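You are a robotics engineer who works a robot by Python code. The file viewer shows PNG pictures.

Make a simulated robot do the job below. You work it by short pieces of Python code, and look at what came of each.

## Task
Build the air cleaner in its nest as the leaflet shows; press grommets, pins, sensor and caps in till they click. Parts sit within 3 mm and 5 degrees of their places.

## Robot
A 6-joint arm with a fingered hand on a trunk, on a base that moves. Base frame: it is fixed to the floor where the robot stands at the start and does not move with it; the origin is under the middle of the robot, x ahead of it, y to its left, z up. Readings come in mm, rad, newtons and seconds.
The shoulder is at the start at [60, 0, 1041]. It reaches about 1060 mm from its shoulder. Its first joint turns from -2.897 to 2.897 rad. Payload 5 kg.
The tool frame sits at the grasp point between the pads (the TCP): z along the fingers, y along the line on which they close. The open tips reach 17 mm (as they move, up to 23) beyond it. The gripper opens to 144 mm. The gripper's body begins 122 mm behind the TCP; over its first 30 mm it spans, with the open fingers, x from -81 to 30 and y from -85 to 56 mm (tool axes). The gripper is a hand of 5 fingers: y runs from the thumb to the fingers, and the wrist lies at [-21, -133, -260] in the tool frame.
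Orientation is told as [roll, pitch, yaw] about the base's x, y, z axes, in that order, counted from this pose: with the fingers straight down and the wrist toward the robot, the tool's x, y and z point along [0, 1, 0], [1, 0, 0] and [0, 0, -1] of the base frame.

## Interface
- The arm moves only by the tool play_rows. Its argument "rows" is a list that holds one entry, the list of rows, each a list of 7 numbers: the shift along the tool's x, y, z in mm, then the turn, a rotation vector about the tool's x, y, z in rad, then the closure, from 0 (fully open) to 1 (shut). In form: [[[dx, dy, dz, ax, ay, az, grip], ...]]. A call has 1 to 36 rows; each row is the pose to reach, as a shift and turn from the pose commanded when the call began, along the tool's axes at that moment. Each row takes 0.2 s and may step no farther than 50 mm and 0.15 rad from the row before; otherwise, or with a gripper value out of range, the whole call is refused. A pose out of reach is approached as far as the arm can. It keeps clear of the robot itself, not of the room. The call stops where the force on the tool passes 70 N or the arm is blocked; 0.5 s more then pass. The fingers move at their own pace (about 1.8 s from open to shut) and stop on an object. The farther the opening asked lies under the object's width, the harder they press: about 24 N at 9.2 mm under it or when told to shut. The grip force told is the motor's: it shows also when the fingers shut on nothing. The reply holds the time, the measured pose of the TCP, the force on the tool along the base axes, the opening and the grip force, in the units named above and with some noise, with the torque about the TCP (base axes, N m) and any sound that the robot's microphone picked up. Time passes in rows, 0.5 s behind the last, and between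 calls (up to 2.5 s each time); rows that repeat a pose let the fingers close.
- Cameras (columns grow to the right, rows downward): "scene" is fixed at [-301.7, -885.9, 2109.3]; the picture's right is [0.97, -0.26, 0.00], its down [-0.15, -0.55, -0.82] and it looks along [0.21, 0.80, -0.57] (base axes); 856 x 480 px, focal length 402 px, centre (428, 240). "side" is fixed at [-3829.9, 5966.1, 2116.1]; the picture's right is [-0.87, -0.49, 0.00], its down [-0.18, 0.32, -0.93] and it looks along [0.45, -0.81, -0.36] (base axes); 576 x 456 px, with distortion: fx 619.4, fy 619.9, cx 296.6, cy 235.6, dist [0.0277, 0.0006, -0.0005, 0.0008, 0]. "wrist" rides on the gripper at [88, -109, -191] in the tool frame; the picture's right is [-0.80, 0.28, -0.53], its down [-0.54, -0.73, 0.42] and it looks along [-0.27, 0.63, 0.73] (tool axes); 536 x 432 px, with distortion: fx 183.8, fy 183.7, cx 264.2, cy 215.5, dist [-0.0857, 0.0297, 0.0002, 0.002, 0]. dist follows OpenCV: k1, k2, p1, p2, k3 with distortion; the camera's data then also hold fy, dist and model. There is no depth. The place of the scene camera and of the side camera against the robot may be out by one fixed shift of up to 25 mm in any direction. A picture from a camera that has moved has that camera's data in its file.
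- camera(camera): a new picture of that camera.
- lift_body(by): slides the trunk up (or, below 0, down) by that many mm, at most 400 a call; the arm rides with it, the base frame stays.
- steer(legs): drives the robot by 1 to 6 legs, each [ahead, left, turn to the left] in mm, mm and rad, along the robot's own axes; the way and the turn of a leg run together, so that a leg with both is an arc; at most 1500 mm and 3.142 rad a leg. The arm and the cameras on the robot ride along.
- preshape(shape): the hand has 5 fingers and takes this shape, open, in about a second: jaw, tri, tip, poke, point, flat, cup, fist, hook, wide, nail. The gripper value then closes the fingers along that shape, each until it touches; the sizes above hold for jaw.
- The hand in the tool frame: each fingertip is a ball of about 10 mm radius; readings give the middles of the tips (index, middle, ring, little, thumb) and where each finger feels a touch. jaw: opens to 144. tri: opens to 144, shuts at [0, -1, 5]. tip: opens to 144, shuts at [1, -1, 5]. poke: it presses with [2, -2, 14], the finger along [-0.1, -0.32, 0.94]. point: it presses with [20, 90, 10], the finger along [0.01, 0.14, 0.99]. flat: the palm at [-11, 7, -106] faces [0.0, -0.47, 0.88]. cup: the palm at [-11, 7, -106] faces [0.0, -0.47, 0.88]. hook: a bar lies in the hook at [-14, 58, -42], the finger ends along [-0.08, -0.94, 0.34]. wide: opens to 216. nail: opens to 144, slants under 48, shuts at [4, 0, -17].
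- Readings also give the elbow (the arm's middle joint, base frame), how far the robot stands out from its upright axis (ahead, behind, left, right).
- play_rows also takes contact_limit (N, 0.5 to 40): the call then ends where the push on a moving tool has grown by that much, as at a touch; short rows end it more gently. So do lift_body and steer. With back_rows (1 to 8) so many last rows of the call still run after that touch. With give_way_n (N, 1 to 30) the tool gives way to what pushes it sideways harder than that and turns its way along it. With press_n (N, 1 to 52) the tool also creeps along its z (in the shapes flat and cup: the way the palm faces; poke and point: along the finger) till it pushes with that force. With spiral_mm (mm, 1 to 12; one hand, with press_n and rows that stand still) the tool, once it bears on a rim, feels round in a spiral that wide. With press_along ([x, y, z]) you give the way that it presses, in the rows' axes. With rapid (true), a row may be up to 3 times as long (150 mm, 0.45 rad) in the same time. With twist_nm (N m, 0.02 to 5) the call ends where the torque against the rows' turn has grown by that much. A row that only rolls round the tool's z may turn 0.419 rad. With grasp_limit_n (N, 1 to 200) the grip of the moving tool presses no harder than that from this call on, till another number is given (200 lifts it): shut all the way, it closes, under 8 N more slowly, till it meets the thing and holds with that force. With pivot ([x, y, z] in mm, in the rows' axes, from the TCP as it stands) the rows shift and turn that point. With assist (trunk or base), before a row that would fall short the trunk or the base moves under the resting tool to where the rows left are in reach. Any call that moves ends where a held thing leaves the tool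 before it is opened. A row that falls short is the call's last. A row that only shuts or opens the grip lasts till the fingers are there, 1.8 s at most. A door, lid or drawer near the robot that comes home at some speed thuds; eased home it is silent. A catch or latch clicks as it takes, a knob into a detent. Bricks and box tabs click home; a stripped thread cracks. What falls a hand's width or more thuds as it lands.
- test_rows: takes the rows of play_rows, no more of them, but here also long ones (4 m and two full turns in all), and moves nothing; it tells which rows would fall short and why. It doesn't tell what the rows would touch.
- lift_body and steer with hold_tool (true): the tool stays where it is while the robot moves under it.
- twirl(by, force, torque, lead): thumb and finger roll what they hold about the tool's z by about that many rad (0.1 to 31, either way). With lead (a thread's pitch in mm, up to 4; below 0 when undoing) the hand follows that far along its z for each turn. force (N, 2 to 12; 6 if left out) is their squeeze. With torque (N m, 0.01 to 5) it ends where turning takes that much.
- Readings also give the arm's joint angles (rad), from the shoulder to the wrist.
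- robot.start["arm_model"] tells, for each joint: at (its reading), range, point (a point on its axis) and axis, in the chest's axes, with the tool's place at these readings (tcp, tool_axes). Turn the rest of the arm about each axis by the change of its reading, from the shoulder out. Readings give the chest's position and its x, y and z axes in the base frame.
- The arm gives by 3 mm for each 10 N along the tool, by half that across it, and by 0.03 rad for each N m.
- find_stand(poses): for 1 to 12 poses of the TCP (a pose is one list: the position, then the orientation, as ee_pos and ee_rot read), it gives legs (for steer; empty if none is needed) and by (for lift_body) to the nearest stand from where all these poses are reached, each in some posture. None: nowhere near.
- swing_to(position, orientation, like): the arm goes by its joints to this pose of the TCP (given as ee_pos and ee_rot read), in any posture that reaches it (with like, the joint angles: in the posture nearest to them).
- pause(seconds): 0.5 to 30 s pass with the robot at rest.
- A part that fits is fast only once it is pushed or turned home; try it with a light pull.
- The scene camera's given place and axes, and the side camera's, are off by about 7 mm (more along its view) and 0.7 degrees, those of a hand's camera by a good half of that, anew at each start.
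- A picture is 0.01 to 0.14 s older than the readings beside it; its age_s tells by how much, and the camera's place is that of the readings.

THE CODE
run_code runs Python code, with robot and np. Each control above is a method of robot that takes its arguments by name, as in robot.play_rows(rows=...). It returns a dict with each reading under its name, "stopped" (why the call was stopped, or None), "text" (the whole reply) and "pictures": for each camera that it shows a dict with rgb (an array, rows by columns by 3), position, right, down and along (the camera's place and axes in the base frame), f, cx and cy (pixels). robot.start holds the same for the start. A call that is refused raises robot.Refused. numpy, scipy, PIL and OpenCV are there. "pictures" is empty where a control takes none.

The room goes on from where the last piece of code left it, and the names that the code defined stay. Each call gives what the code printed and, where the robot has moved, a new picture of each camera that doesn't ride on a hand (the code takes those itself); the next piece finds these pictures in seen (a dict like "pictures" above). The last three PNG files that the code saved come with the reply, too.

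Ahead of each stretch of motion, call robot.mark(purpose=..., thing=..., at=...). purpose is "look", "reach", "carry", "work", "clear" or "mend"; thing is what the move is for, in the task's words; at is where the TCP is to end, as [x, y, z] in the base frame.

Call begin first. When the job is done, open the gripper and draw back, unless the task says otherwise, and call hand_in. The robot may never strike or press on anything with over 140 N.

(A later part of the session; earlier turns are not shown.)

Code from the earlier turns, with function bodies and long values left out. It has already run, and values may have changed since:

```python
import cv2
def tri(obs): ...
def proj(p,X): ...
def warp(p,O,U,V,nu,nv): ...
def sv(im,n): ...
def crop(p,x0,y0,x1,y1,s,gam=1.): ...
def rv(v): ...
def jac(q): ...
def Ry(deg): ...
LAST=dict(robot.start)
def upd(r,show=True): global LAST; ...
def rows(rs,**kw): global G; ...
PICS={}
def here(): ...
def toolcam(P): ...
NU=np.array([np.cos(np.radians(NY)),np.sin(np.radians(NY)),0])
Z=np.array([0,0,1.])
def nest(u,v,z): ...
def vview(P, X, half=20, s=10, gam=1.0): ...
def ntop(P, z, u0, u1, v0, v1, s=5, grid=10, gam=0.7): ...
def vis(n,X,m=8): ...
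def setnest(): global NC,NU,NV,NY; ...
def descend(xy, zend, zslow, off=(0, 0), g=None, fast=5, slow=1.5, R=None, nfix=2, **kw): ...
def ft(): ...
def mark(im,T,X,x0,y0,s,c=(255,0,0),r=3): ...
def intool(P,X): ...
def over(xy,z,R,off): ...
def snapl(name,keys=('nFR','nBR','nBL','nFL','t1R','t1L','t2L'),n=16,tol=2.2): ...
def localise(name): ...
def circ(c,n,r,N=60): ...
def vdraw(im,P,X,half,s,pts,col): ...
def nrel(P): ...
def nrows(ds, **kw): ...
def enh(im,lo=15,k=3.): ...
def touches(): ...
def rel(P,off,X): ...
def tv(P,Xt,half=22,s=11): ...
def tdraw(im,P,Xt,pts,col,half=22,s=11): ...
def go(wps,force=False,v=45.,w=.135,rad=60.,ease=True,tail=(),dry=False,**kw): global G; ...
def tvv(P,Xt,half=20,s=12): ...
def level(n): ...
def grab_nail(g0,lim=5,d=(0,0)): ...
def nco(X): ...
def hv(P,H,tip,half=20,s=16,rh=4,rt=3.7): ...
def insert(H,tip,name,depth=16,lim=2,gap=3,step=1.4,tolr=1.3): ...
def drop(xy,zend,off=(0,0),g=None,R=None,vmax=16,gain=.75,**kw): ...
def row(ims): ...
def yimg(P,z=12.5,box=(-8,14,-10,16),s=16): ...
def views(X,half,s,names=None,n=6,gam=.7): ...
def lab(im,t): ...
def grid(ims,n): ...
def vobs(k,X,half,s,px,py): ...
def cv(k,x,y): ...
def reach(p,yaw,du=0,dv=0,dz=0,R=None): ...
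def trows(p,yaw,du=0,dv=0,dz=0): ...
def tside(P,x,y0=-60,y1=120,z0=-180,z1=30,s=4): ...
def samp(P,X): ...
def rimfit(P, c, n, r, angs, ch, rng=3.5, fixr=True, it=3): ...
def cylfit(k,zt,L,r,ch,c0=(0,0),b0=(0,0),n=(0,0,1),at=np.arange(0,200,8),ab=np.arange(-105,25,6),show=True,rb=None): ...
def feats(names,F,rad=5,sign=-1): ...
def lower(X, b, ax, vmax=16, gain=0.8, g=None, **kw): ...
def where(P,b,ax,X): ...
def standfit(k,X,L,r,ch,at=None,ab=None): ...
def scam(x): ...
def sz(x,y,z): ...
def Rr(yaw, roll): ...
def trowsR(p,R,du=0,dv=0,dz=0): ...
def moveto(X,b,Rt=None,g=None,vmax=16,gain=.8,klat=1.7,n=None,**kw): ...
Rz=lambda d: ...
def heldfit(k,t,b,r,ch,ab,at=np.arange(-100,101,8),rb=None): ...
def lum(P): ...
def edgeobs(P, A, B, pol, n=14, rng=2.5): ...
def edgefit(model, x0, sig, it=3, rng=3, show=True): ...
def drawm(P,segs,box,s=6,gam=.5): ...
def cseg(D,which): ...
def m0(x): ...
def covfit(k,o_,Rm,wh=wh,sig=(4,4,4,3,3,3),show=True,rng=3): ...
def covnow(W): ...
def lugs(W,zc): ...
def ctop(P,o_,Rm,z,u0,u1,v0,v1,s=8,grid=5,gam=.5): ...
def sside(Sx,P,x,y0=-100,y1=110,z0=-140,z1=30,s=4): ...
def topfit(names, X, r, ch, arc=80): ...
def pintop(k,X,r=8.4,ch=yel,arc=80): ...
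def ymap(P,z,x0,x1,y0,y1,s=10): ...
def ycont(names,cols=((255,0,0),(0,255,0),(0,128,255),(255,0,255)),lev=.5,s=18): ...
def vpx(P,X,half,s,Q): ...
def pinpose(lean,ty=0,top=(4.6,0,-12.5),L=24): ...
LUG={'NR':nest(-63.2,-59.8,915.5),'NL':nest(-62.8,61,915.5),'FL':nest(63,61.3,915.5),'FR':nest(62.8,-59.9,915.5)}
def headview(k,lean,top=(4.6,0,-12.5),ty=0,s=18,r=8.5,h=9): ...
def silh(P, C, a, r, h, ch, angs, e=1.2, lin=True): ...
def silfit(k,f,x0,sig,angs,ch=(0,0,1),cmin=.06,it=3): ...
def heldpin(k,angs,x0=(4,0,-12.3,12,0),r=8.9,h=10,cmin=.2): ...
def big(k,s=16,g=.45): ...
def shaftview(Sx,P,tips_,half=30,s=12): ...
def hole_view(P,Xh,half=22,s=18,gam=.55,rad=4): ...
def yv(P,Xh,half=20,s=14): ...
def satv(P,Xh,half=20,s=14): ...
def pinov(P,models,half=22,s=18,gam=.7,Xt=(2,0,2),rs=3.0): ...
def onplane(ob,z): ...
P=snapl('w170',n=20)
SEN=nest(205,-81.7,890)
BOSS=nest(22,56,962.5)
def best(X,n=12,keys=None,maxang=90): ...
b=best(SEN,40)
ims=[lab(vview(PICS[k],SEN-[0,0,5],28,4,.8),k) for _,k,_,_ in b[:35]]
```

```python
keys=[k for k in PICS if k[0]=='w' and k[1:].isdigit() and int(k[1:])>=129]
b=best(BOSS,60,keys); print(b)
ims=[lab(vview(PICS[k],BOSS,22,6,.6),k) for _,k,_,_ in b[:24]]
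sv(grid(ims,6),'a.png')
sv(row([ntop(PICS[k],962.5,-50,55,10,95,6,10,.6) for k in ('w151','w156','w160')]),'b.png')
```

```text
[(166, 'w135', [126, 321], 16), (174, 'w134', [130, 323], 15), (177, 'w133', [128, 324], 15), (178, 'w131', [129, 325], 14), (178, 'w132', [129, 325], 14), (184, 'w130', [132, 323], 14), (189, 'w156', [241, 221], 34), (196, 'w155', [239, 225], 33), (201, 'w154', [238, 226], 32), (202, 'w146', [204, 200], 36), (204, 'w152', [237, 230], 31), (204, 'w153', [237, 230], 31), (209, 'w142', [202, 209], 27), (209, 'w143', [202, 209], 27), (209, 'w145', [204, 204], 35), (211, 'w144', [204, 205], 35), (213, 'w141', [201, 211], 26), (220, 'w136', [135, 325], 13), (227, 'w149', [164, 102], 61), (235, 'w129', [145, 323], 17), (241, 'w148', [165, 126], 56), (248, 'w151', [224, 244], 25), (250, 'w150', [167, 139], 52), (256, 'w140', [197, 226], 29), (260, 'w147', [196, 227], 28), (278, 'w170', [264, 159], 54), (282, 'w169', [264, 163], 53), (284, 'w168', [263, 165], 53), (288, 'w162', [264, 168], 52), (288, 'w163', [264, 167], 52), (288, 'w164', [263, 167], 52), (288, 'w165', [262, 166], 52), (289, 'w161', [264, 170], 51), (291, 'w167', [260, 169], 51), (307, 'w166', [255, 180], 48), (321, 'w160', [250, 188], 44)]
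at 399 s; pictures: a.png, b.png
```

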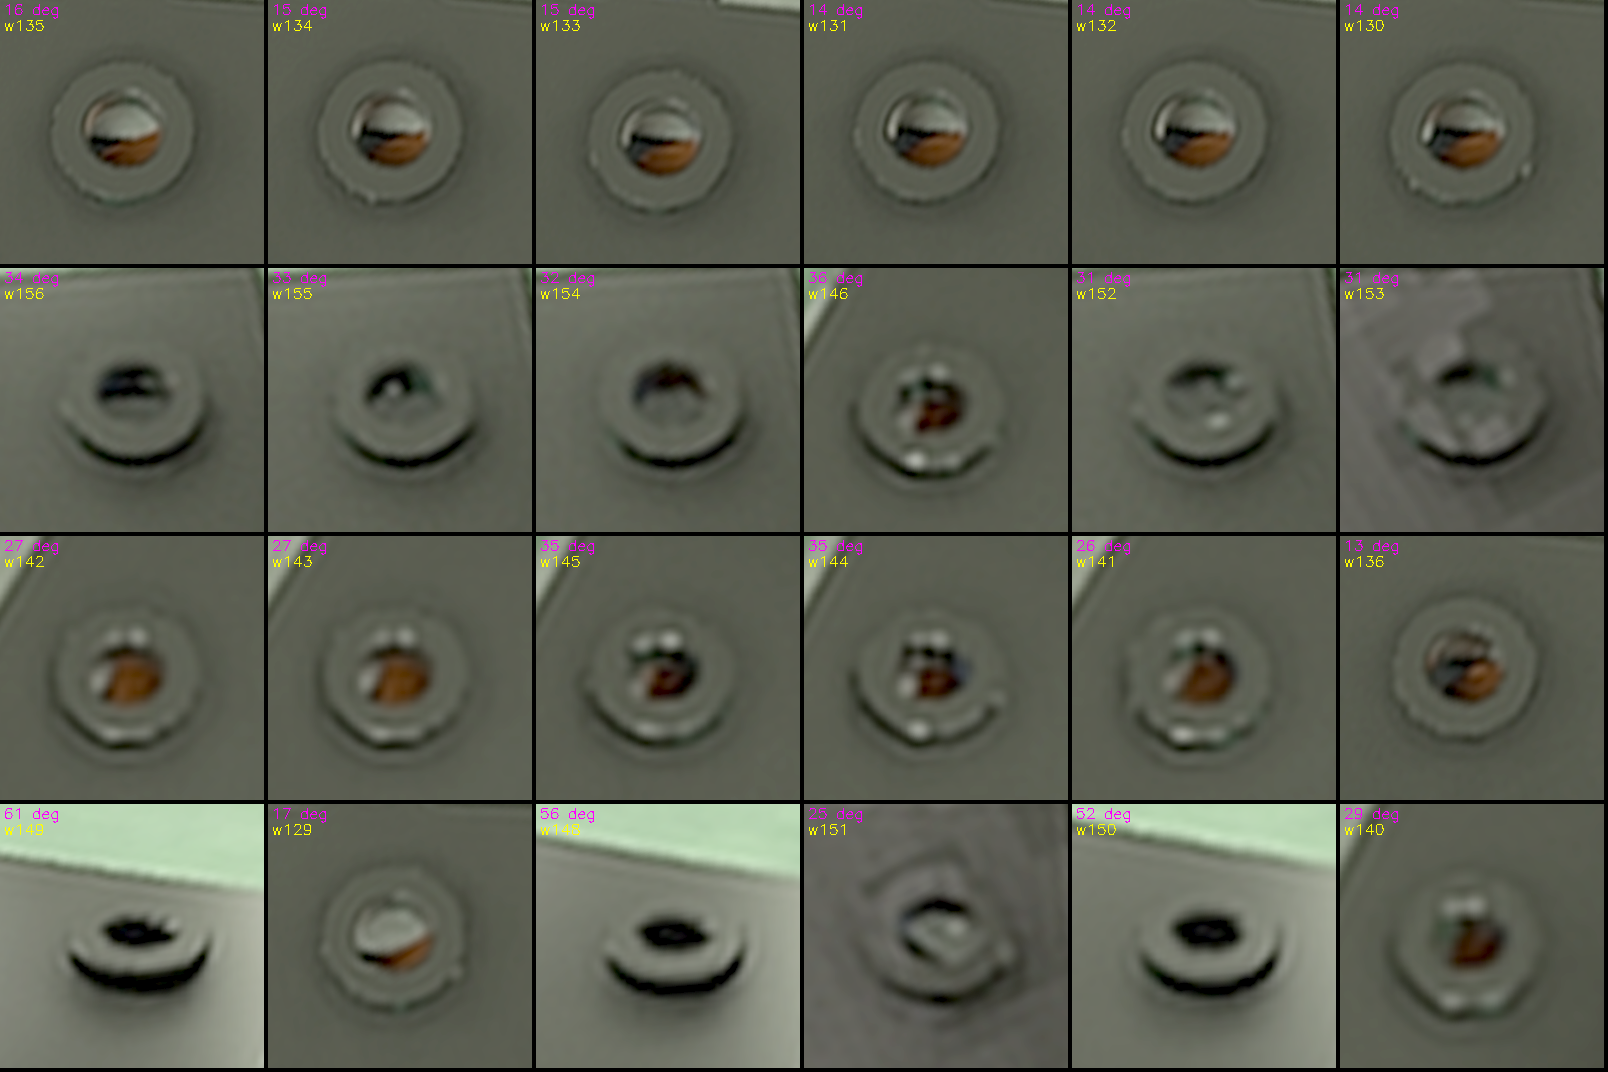

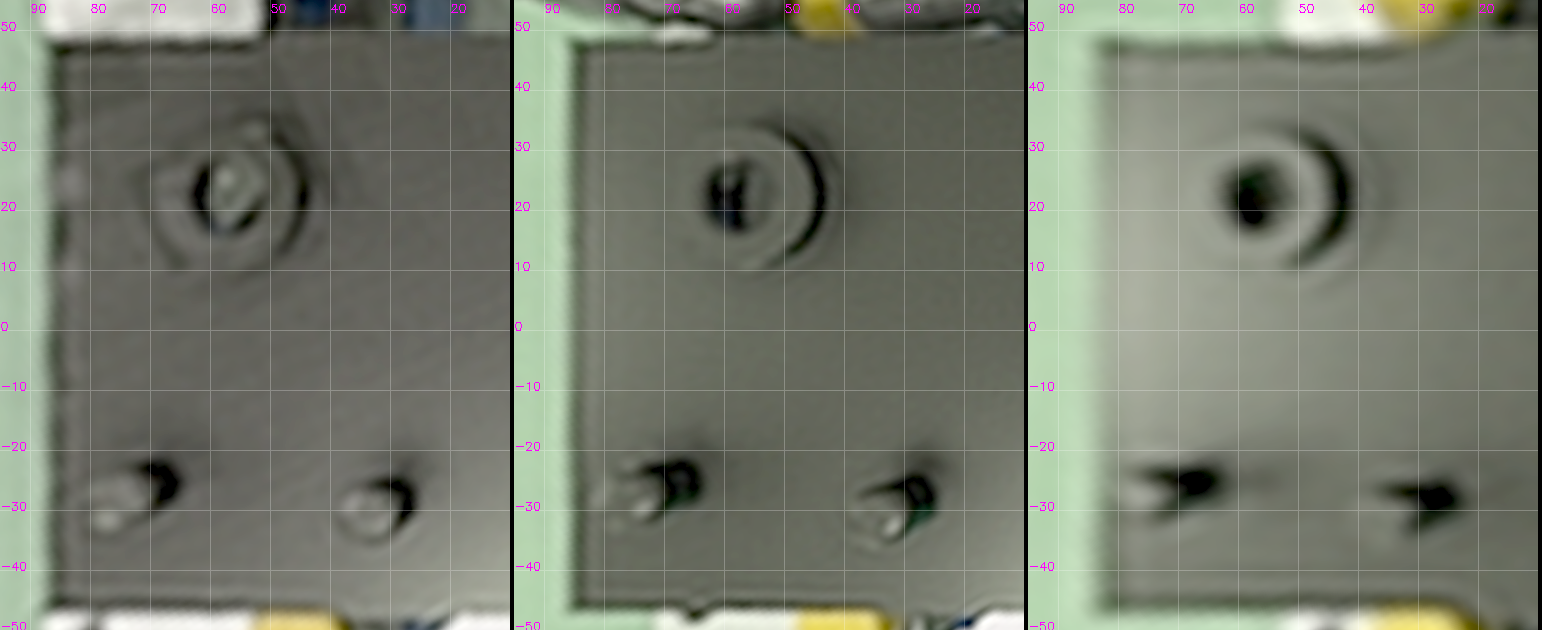

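```python
ob=[vobs(k,BOSS,22,6,x,y) for k,x,y in (('w135',123,128),('w130',123,128),('w129',124,132),('w156',133,127),('w149',140,127),('w148',137,129),('w150',134,127),('w142',127,133),('w146',128,131))]
Xb,e=tri(ob); print(nco(Xb),e)
for o_ in ob: print(nco(onplane(o_,Xb[2])))
NIP={'L':nest(-27,69.5,967),'R':nest(-30.5,29.5,967)}
for nm in 'LR':
    ks=['w135','w130','w129','w136','w156','w152','w146','w142','w140','w147','w149','w148','w150','w170','w166','w160']
    ims=[lab(vview(PICS[k],NIP[nm],16,6,.6),k) for k in ks]
    sv(grid(ims,8),'a.png' if nm=='L' else 'b.png')
```

```text
[ 22.41  57.09 962.9 ] [0.45 0.46 0.59 0.34 0.61 0.35 0.39 0.37 0.64]
[ 22.48  57.53 962.9 ]
[ 22.47  57.54 962.9 ]
[ 21.85  57.33 962.9 ]
[ 22.25  56.72 962.9 ]
[ 22.96  57.38 962.9 ]
[ 22.7   56.55 962.9 ]
[ 22.06  56.91 962.9 ]
[ 22.58  56.71 962.9 ]
[ 22.59  56.32 962.9 ]
at 399 s; pictures: a.png, b.png
```

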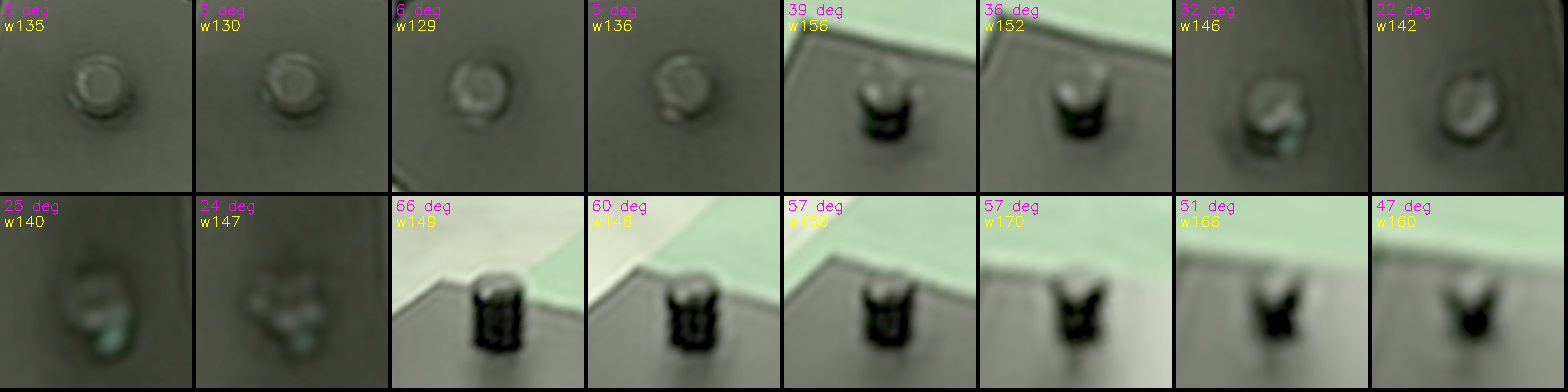

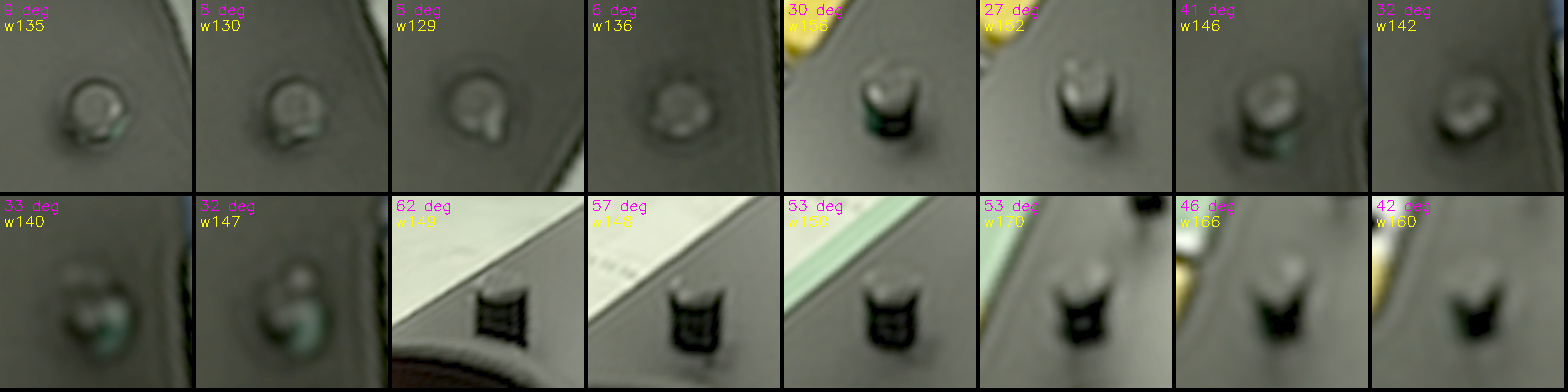

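```python
A_=nest(290,-52,853); B_=nest(290,-472,853); Tt=nest(440,-52,1116)
ex=(B_-A_)/420; ey=(A_-Tt); Hh=np.linalg.norm(ey); ey/=Hh
Cn=Tt+ex*260+ey*Hh*.8
b=best(Cn,200); 
nrm=np.cross(ex,ey); 
sc_=[]
for d_,k,u_,a_ in b:
    Pk=PICS[k]; v_=(Cn-Pk['position'])/d_
    q=proj(Pk,np.array([Cn,Cn+ex*10,Cn+ey*10])); J=np.array([q[1]-q[0],q[2]-q[0]])/10
    sc_.append((round(float(np.linalg.svd(J)[1].min()),2),k,u_))
sc_.sort(reverse=True); print(sc_[:25])
ims=[lab(warp(PICS[k],Tt,ex/1.2,ey/1.2,504,int(Hh*1.2)),k) for _,k,_ in sc_[:12]]
sv(grid(ims,4),'a.png')
```

```text
[(0.87, 'w158', [503, 408]), (0.8, 'w85', [88, 98]), (0.8, 'w84', [86, 98]), (0.74, 'w157', [462, 393]), (0.73, 'w4', [88, 272]), (0.69, 'w159', [445, 389]), (0.65, 'w83', [98, 134]), (0.65, 'w82', [98, 134]), (0.49, 'w3', [233, 273]), (0.36, 'w98', [18, 104]), (0.36, 'w96', [15, 99]), (0.36, 'w95', [15, 99]), (0.36, 'w135', [123, 78]), (0.36, 'w134', [123, 81]), (0.36, 'w133', [123, 82]), (0.36, 'w132', [123, 83]), (0.36, 'w131', [123, 83]), (0.35, 'w130', [124, 85]), (0.34, 'w136', [126, 102]), (0.33, 'w94', [38, 124]), (0.33, 'w2', [279, 201]), (0.33, 'w126', [322, 149]), (0.33, 'w125', [322, 149]), (0.32, 'w80', [356, 185]), (0.32, 'w79', [353, 187])]
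at 399 s; pictures: none, as the robot has not moved
```

```python
ims=[lab(warp(PICS[k],Tt-ex*20-ey*10,ex/1.7,ey/1.7,800,int((Hh+20)*1.7)),k) for k in ('w4','w85','w83','w3')]
sv(grid(ims,2),'leaf1.png'); print(grid(ims,2).shape)
```

```text
(1104, 1608, 3)
at 399 s; pictures: leaf1.png
```

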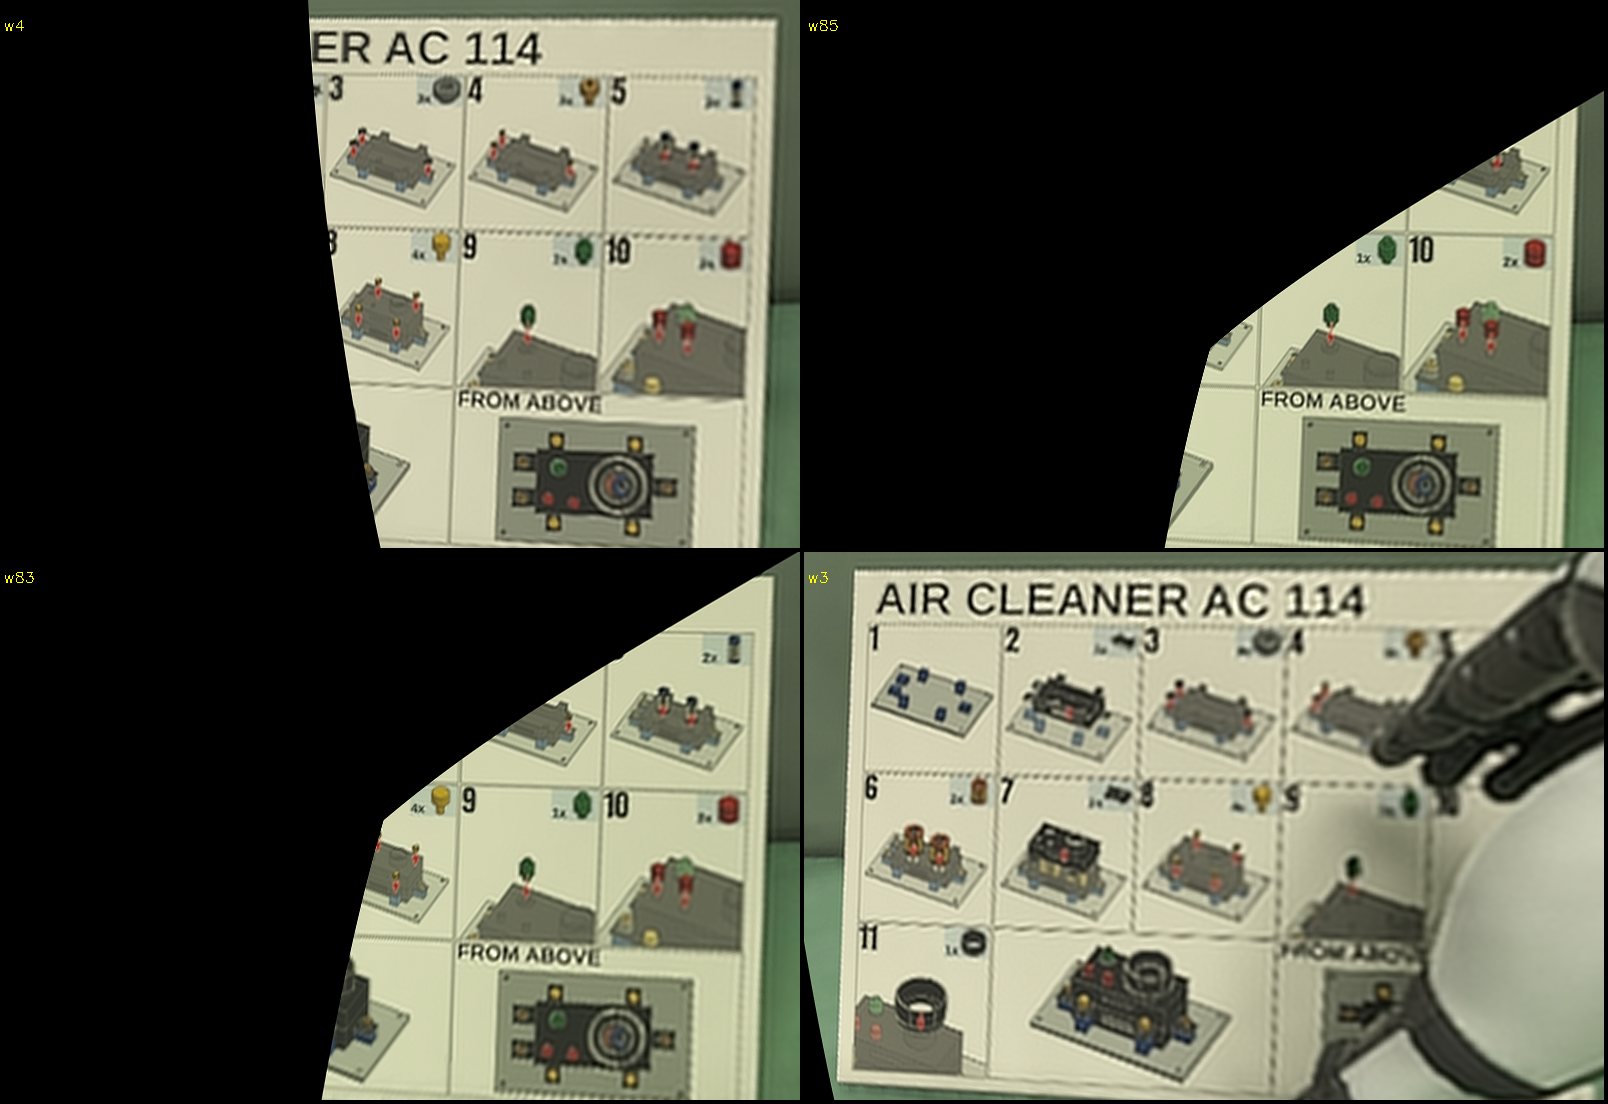

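```python
last=None
for k,Pk in PICS.items():
    st=Pk.get('state')
    if not st or 'shape' not in st: continue
    key=(st['shape'],round(st['width']/2))
    if st['shape'] in('tri','tip') and key!=last:
        f=np.array(st['fingertips']); print(k,st['shape'],st['width'],st['gripper_force'],np.round(nco(np.array(st['ee_pos']))),f[0],f[1],f[2],f[4],st.get('touch'))
    last=key
```

```text
w7 tri 142.2 0.0 [ 92. 311. 984.] [13.3 80.8  5.2] [-12.8  81.8   5.6] [-35.1 -10.1 -78. ] [  0.8 -83.1   1.9] None
w8 tri 130.9 0.0 [108. 411. 881.] [11.8 71.1  6. ] [-12.   73.4   6.1] [-35.1 -10.2 -82.5] [  0.6 -74.    5.2] [None, [-13.8, 70.9, -7.3], None, None, [3.3, -61.5, -17.4]]
w9 tri 143.0 0.1 [ 97. 444. 882.] [12.1 78.7  5.3] [-12.2  81.8   5.5] [-35.3 -10.5 -78.4] [  0.3 -82.8   2.8] None
w10 tri 93.8 23.9 [ 97. 443. 881.] [12.3 56.1  6.2] [-12.1  57.3   5.8] [-35.1 -10.  -86.1] [ -0.2 -58.    3.8] [[12.2, 49.6, 6.5], [-11.7, 49.7, 6.0], None, None, [0.0, -50.6, 3.6]]
w14 tri 114.9 0.1 [ -1.  -1. 956.] [11.4 67.2  5.7] [-13.2  66.3   5.9] [-35.4 -10.5 -78.9] [ -0.3 -68.6   4.3] None
w15 tip 34.6 1.4 [161.  57. 912.] [ 1.1 19.2  4.1] [-11.9  -5.3 -69.3] [-35.2 -10.  -79.9] [  1.6 -26.8   3.1] None
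w16 tip 30.6 0.0 [157.  54. 885.] [-0.1 24.6  5.2] [-12.3  -5.4 -67.1] [-34.1 -10.  -78.2] [  0.4 -26.6   5.3] [None, None, None, None, [6.0, -31.8, 18.0]]
w82 tri 65.9 0.0 [ 140. -524.  969.] [11.9 42.2  5.4] [-13.1  43.1   6. ] [-35.4 -10.8 -78.2] [  0.5 -45.    3.2] None
w84 tri 55.3 0.1 [ 142. -527.  916.] [12.3 37.2  5.6] [-11.5  38.5   6.3] [-34.6 -10.4 -78.3] [ -0.4 -38.8   3.7] None
w85 tri 31.4 10.8 [ 141. -526.  916.] [12.3 23.4  4.4] [-12.5  22.2   3.9] [-34.6  -9.1 -88.1] [  0.9 -22.1   2.7] [[7.4, 17.5, 4.4], [-9.4, 16.2, 3.8], None, None, [1.9, -13.1, 3.5]]
w86 tri 27.6 11.8 [ -1. -41. 990.] [11.8 22.9  4.8] [-11.8  21.7   4.5] [-36.   -6.8 -93.9] [  0.9 -22.1   2.7] [[7.1, 17.3, 4.9], [-8.5, 15.4, 4.5], None, None, [2.6, -12.5, 4.4]]
w89 tri 50.8 0.1 [ -3. -42. 986.] [12.2 35.5  4.3] [-11.5  36.2   4.6] [-34.8 -10.1 -78.5] [  0.4 -37.3   4.8] None
w93 tri 23.5 11.9 [490. 170. 913.] [13.  22.9  6. ] [-12.1  20.7   5.1] [-34.8  -9.3 -85. ] [ -0.2 -22.2   4.2] [[9.4, 16.4, 4.5], [-7.3, 15.1, 6.7], None, None, [0.1, -13.5, 4.2]]
w94 tri 22.9 11.8 [  2.  50. 988.] [12.9 21.7  5.8] [-12.1  20.7   5.1] [-36.2  -5.8 -93. ] [ -0.2 -22.2   4.2] [[9.9, 16.1, 4.7], [-8.0, 14.6, 5.5], None, None, [0.3, -14.1, 3.1]]
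w95 tri 23.5 12.1 [  1.  47. 947.] [12.1 22.8  5.4] [-13.2  21.8   5.9] [-36.2  -5.8 -93. ] [  1.2 -21.7   3.9] [[8.5, 15.6, 4.3], [-7.1, 14.0, 6.3], None, None, [0.4, -13.9, 4.9]]
w98 tri 47.4 0.1 [  1.  46. 976.] [13.6 34.4  6.5] [-11.7  33.9   6.2] [-34.7  -9.4 -78. ] [ -0.2 -34.8   4.1] None
w99 tri 80.2 0.1 [-85. 225. 966.] [13.6 50.7  5.5] [-12.   50.5   7.1] [-34.7  -9.4 -78. ] [ -0.5 -52.6   4.2] None
w100 tri 77.1 0.0 [-86. 226. 916.] [13.2 48.5  5.7] [-11.8  48.8   6. ] [-34.7  -9.4 -78. ] [  0.2 -49.7   4. ] None
w101 tri 50.2 13.8 [-85. 226. 916.] [12.5 34.9  5. ] [-12.4  35.5   4.6] [-35.2 -10.  -82.4] [ -0.1 -34.6   3.9] [[8.8, 28.2, 5.3], [-8.6, 27.8, 5.8], None, None, [0.0, -26.4, 4.6]]
w102 tri 49.0 14.6 [   4.   45. 1031.] [11.7 34.1  5.5] [-11.2  33.9   5.3] [-36.5  -6.3 -92.9] [  0.6 -33.7   3.9] [[9.0, 25.7, 5.3], [-7.8, 27.8, 4.6], None, None, [-0.3, -25.9, 3.8]]
w105 tri 73.4 0.1 [  5.  44. 984.] [12.6 46.5  6.5] [-12.3  46.9   4.4] [-35.9 -10.3 -78.9] [  0.5 -47.1   3.7] None
w106 tri 80.8 0.0 [ 292. -564.  960.] [12.6 51.2  6. ] [-12.6  50.8   5.1] [-35.9 -10.3 -78.9] [  0.4 -52.3   3.8] None
w108 tri 48.5 14.2 [ 289. -556.  917.] [13.6 36.2  6.4] [-11.4  35.6   5.2] [-34.6  -8.9 -86.1] [ -0.5 -33.    3.6] [[9.3, 29.0, 5.0], [-8.7, 28.0, 5.2], None, None, [1.4, -25.4, 4.8]]
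w112 tri 82.7 0.1 [ -0. -39. 995.] [11.8 51.4  6.4] [-12.2  50.8   5.4] [-34.5 -10.4 -77.6] [  0.1 -53.4   3.2] None
w113 tri 130.4 0.0 [423. 343. 942.] [12.4 75.4  5.8] [-12.1  73.9   4.8] [-34.5 -10.4 -77.6] [  0.  -76.5   4.3] None
w114 tri 124.4 0.0 [420. 345. 894.] [12.1 72.5  6.5] [-12.4  71.8   5.4] [-35.1 -10.5 -78.4] [  0.3 -71.9   4.4] None
w115 tri 95.6 24.1 [415. 344. 948.] [12.1 58.3  6. ] [-12.2  56.8   6.6] [-35.8  -5.8 -93. ] [  1.2 -57.1   5.1] [[12.0, 50.0, 5.5], [-11.9, 49.3, 5.2], None, None, [0.0, -50.1, 4.8]]
w120 tri 120.4 0.0 [   1.    3. 1024.] [11.8 69.1  6.1] [-11.9  69.7   6. ] [-34.9 -10.2 -78.2] [  0.  -71.9   4.3] None
at 399 s; pictures: none, as the robot has not moved
```

```python
def cylov(P,X,parts,half=22,s=12,gam=.8,Xc=None):
    Xc=np.array([X[0],X[1],np.mean([p[0] for p in parts])]) if Xc is None else Xc
    im=vview(P,Xc,half,s,gam)
    for z,r_ in parts:
        q=vpx(P,Xc,half,s,np.array(circ(np.array([X[0],X[1],z]),Z,r_,36)))
        for x,y in q: cv2.circle(im,(int(x),int(y)),1,(255,0,0),-1)
    return im
parts=[(868.5,10.2),(884,10.2),(894,5)]
sv(grid([lab(cylov(PICS[k],SEN,parts,20,10),k) for k in('w19','w18','w74','w125','w138','w155','w104','w170')],4),'a.png')
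```

```text
at 399 s; pictures: a.png
```

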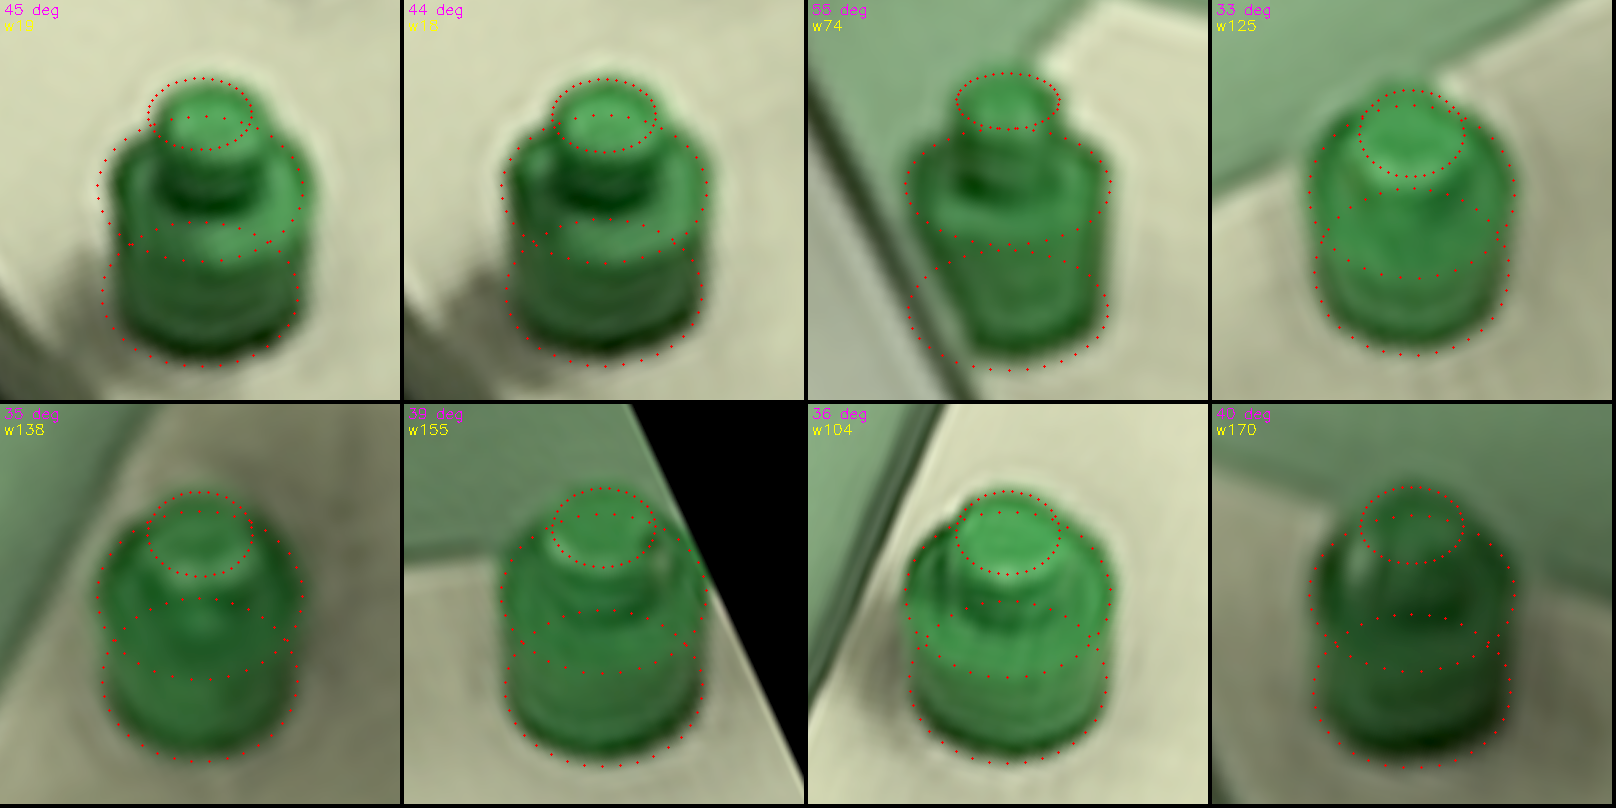

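```python
SEN=nest(205,-81.8,884)   # top of the body
SG=np.array([0.3,2.6,3.0])  # body top centre in the tool frame when gripped
Rs=Ry(45)@rv(np.radians([-1.5,0,0]))
pa,Ra=here()
robot.mark(purpose='clear',thing='pin 4',at=[float(x) for x in pa+35*NU+[0,0,75]])
nrows([(0,0,3,.9),(0,0,4,.85),(0,0,8,.84),(2,0,22,.84),(7,0,44,.84),(18,0,64,.84),(35,0,75,.84)])
P=snapl('w171')
print(nco(P['tcp']))
X=pintop('w171',nest(63,-58.3,925.5)); X=pintop('w171',nest(63,62,925.5))
sv(row([vview(P,nest(63,-58.3,920),30,10,.7),vview(P,nest(63,62,920),30,10,.7)]),'a.png')
pe=SEN+[0,0,38]-Rs@SG
print(trowsR(pe,Rs))
```

```text
t 401.1 p [541.4 406.9 994. ] rpy [ 12.09  -0.17 101.13] F [1.1, -0.6, 0.1] w 22.6 gf 0.0 stop None | joints allow a turn about the tool's z of: [3.84, -0.175] / stops so far: 1, the hardest at 86 N
w171 ['nFR', 'nBR', 'nBL', 't1R'] [541.99 406.8  994.05] [ 12.11  -0.12 101.12]
[102.58 -56.02 994.05]
w171 [ 64.23 -56.64 925.5 ] (8.4, 0.4) tool [23.08 -1.98 75.06]
w171 [ 63.94  61.94 925.5 ] (8.4, 0.29) tool [ 26.98 116.54  76.14]
every row is in reach fingertips at the last pose, as now bent (base f
at 401 s; pictures: scene, side, a.png
```

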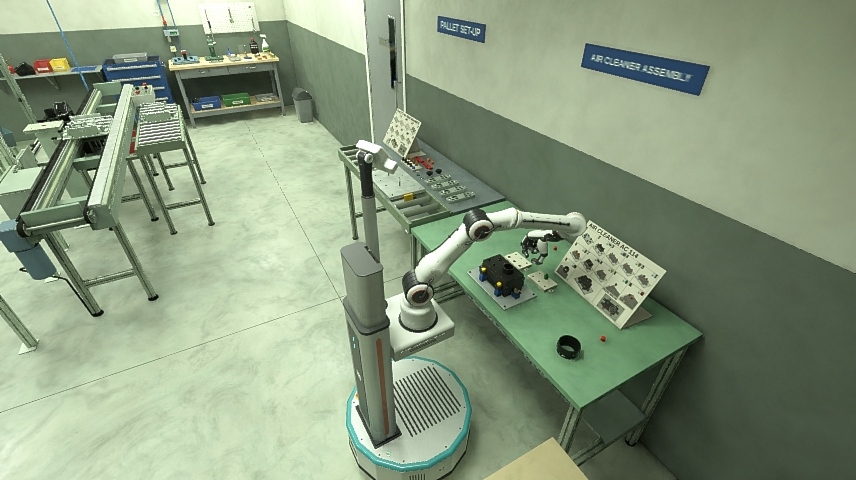

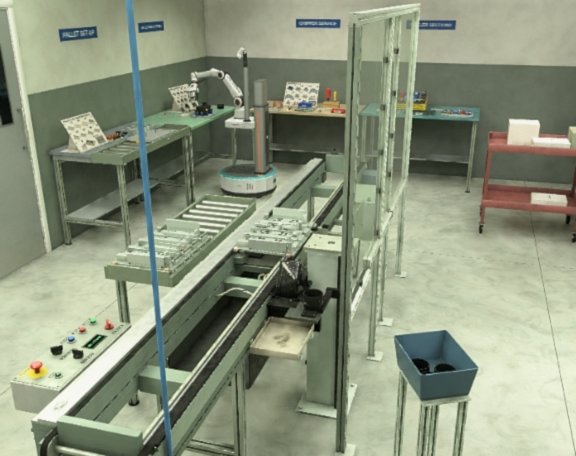

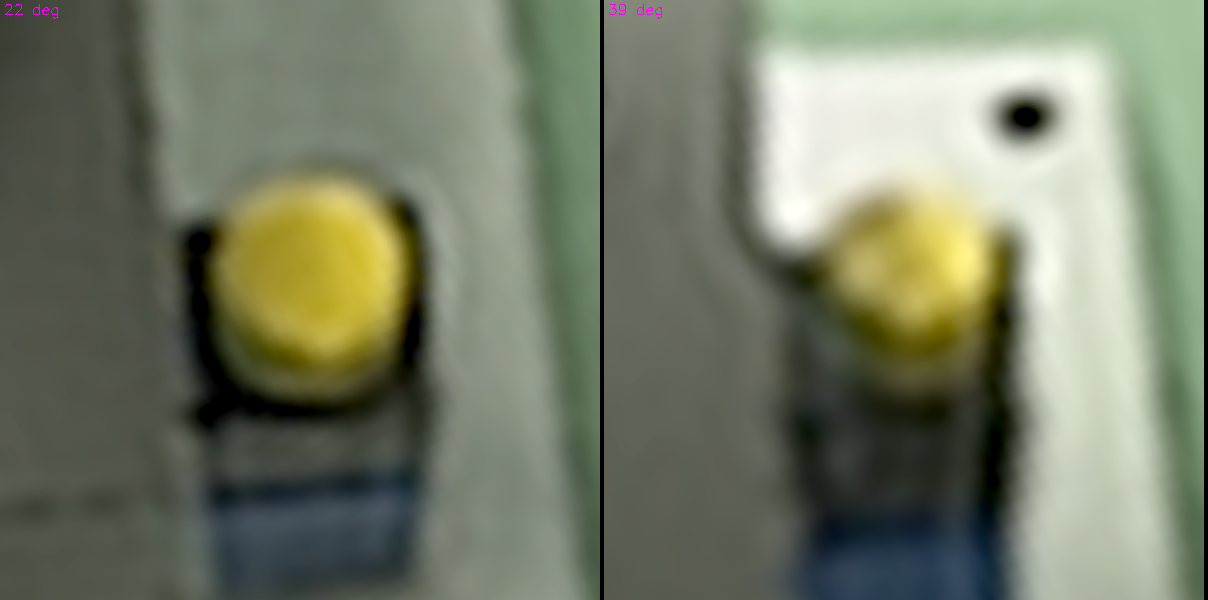

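```python
robot.mark(purpose='reach',thing='sensor',at=[float(x) for x in SEN-Rs@SG])
upd(robot.preshape(shape='tri')); G=0.
pa,Ra=here()
pe=SEN+[0,0,38]-Rs@SG
wps=[((pa+pe)/2+[0,0,28.],Rr(68,5),.62),(pe,Rs,.80)]
go(wps,v=30,w=.11,rad=50)
P=snapl('w172')
where(P,SG,np.array([0,0,1.]),SEN); print(np.array(LAST['fingertips']))
sv(row([cylov(P,SEN,parts,45,8),crop(P,0,0,536,432,1.6,.8)]),'a.png')
```

```text
t 401.9 p [540.7 408.8 993.4] rpy [ 12.03  -0.17 101.13] F [0.0, 0.1, 0.0] w 133.1 gf 0.3 stop None | stops so far: 1, the hardest at 86 N
rows 11 maxerr 0.0000 minsv 0.29 minmarg 0.55 maxdq 0.15 qend [ 0.33  0.42  0.    1.61  0.5   0.91 -1.56]
t 404.8 p [647.6 397.1 924.7] rpy [-0.23 -1.43 44.98] F [0.7, 1.0, -0.5] w 28.7 gf 0.1 stop None | joints allow a turn about the tool's z of: [0.524, -1.222] / stops so far: 1, the hardest at 86 N
w172 ['nBR', 'nBL', 't1R', 't2L'] [647.08 398.75 924.93] [-0.16 -1.44 44.96]
off [ 0.32 -3.91 37.99] lean [1.31 0.63]
[[ 12.2  23.7   5.3]
 [-12.5  24.    5.1]
 [-34.7 -10.6 -78.8]
 [-50.5 -11.  -88.3]
 [ -0.3 -26.9   4.4]]
at 405 s; pictures: scene, side, a.png
```

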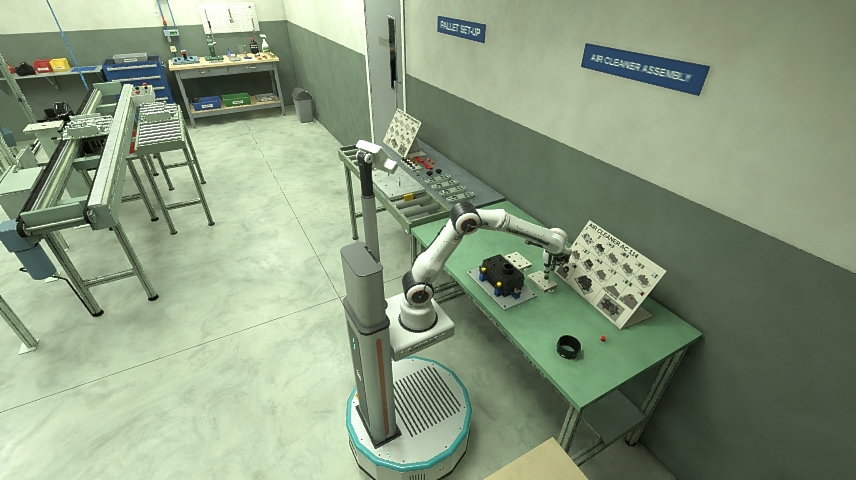

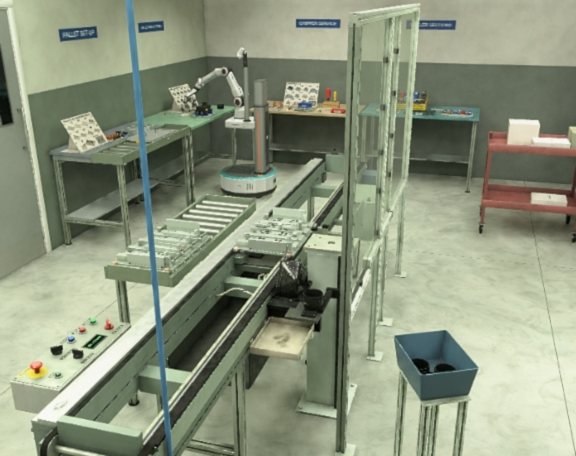

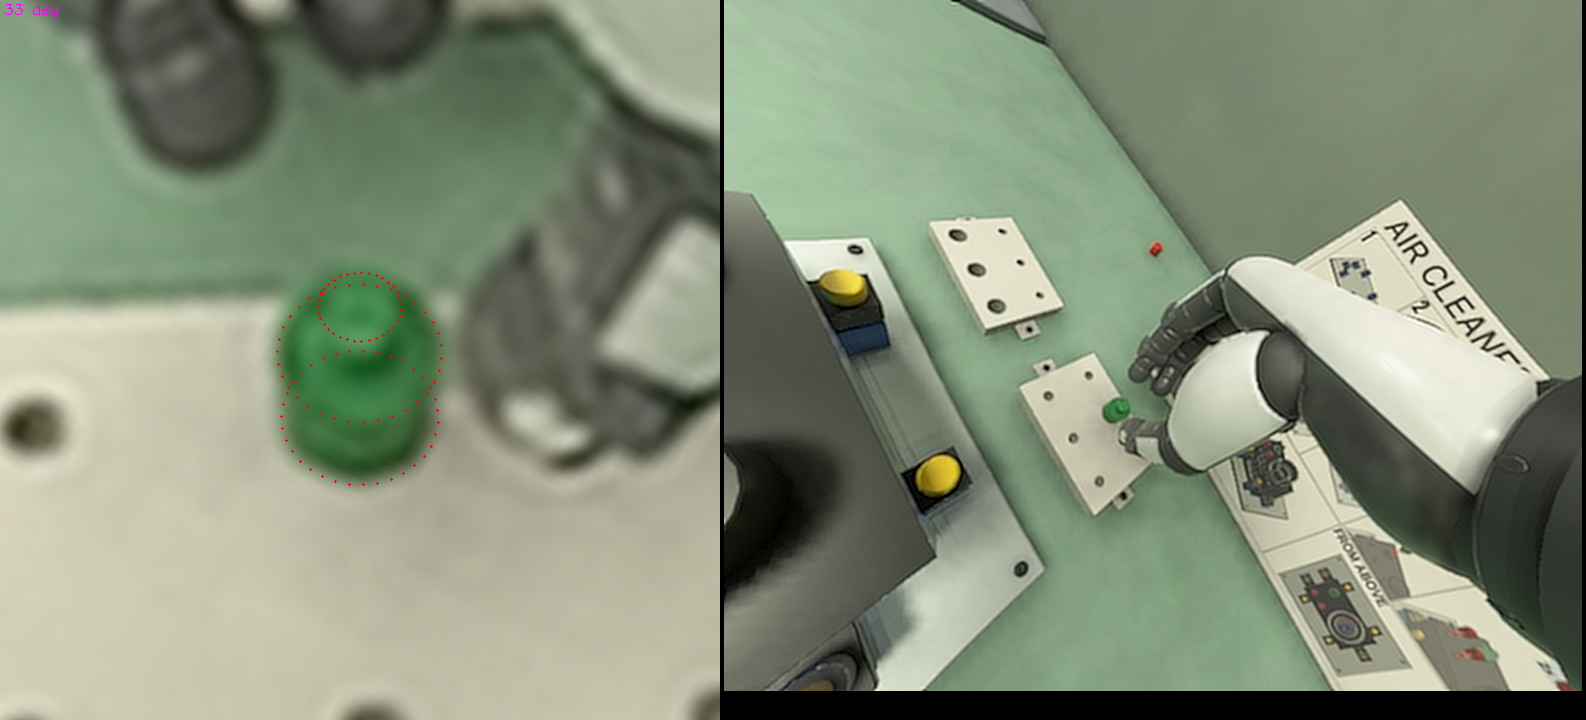

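```python
SEN=nest(205.3,-81.5,884)
moveto(SEN+[0,0,-.6],SG,Rs,vmax=10,klat=2.0,contact_limit=3)
P=snapl('w173')
where(P,SG,np.array([0,0,1.]),SEN); print(touches())
sv(row([cylov(P,SEN,parts,35,10)]),'a.png')
```

```text
corr [-0.82  3.52] turn [-0.06  0.16 -0.04] rows 6
t 407.2 p [648.3 401.7 888.1] rpy [-0.29 -1.49 44.98] F [0.1, -0.2, -0.3] w 28.9 gf 0.0 stop stopped in row 6: the force on the tool changed by as much as was asked; the commanded pose now lies on the row's line, as far along as the tool got | touch: [-, -, -, -, [5.2, -30.6, 18.3]] / joints allow a turn about the tool's z of: [0.524, -1.222] / stops so far: 1, the hardest at 86 N / stopped in row 6: the force on the tool changed by as much as was asked; the commanded pose now lies on the row's line, as far along as the tool got
w173 ['nBR', 'nBL', 't1R', 't2L'] [648.15 402.37 888.12] [-0.22 -1.48 45.02]
off [ 1.87 -0.93  1.19] lean [1.37 0.6 ]
[None, None, None, None, [5.2, -30.6, 18.3]]
at 407 s; pictures: scene, side, a.png
```

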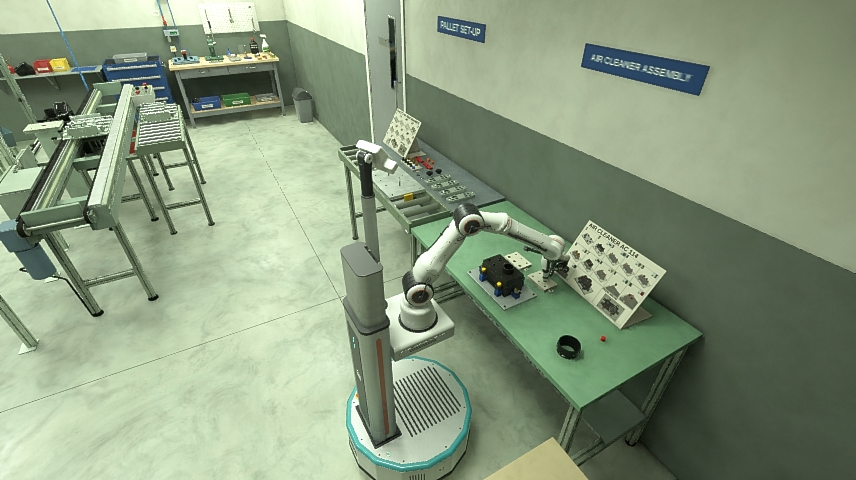

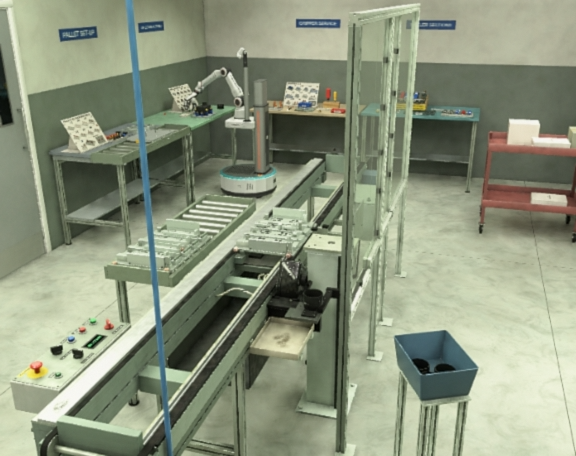

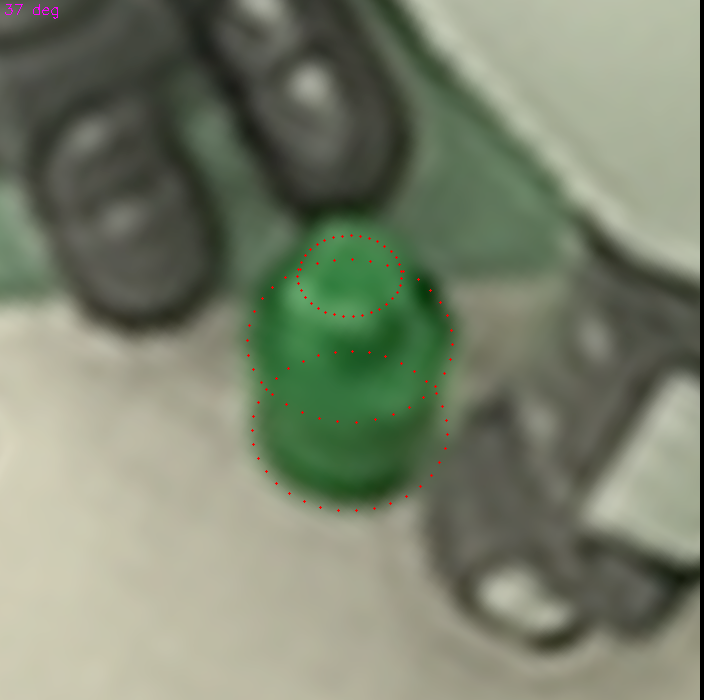

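```python
d=[1.2,-.4,-.3]
rows([[*d,0,0,0,.84],[*d,0,0,0,1]],grasp_limit_n=12)
print(touches(),np.array(LAST['fingertips'])[[0,1,4]])
P=snapl('w174')
sv(row([cylov(P,SEN,parts,35,10)]),'a.png')
```

```text
t 408.5 p [645.9 401.7 887.9] rpy [-0.34 -1.6  45.03] F [0.3, -0.6, -0.2] w 20.4 gf 8.1 stop None | touch: [[7.0, 11.7, 5.0], [-7.1, 11.5, 3.8], -, -, [1.1, -7.3, 4.3]] / joints allow a turn about the tool's z of: [0.524, -1.222] / stops so far: 1, the hardest at 86 N
[[7.0, 11.7, 5.0], [-7.1, 11.5, 3.8], None, None, [1.1, -7.3, 4.3]] [[ 11.3  19.2   5.9]
 [-11.6  17.7   3.6]
 [ -0.1 -17.1   2.4]]
w174 ['nBR', 'nBL', 't1R', 't2L'] [646.88 402.43 888.33] [-0.3  -1.6  45.06]
at 409 s; pictures: scene, side, a.png
```

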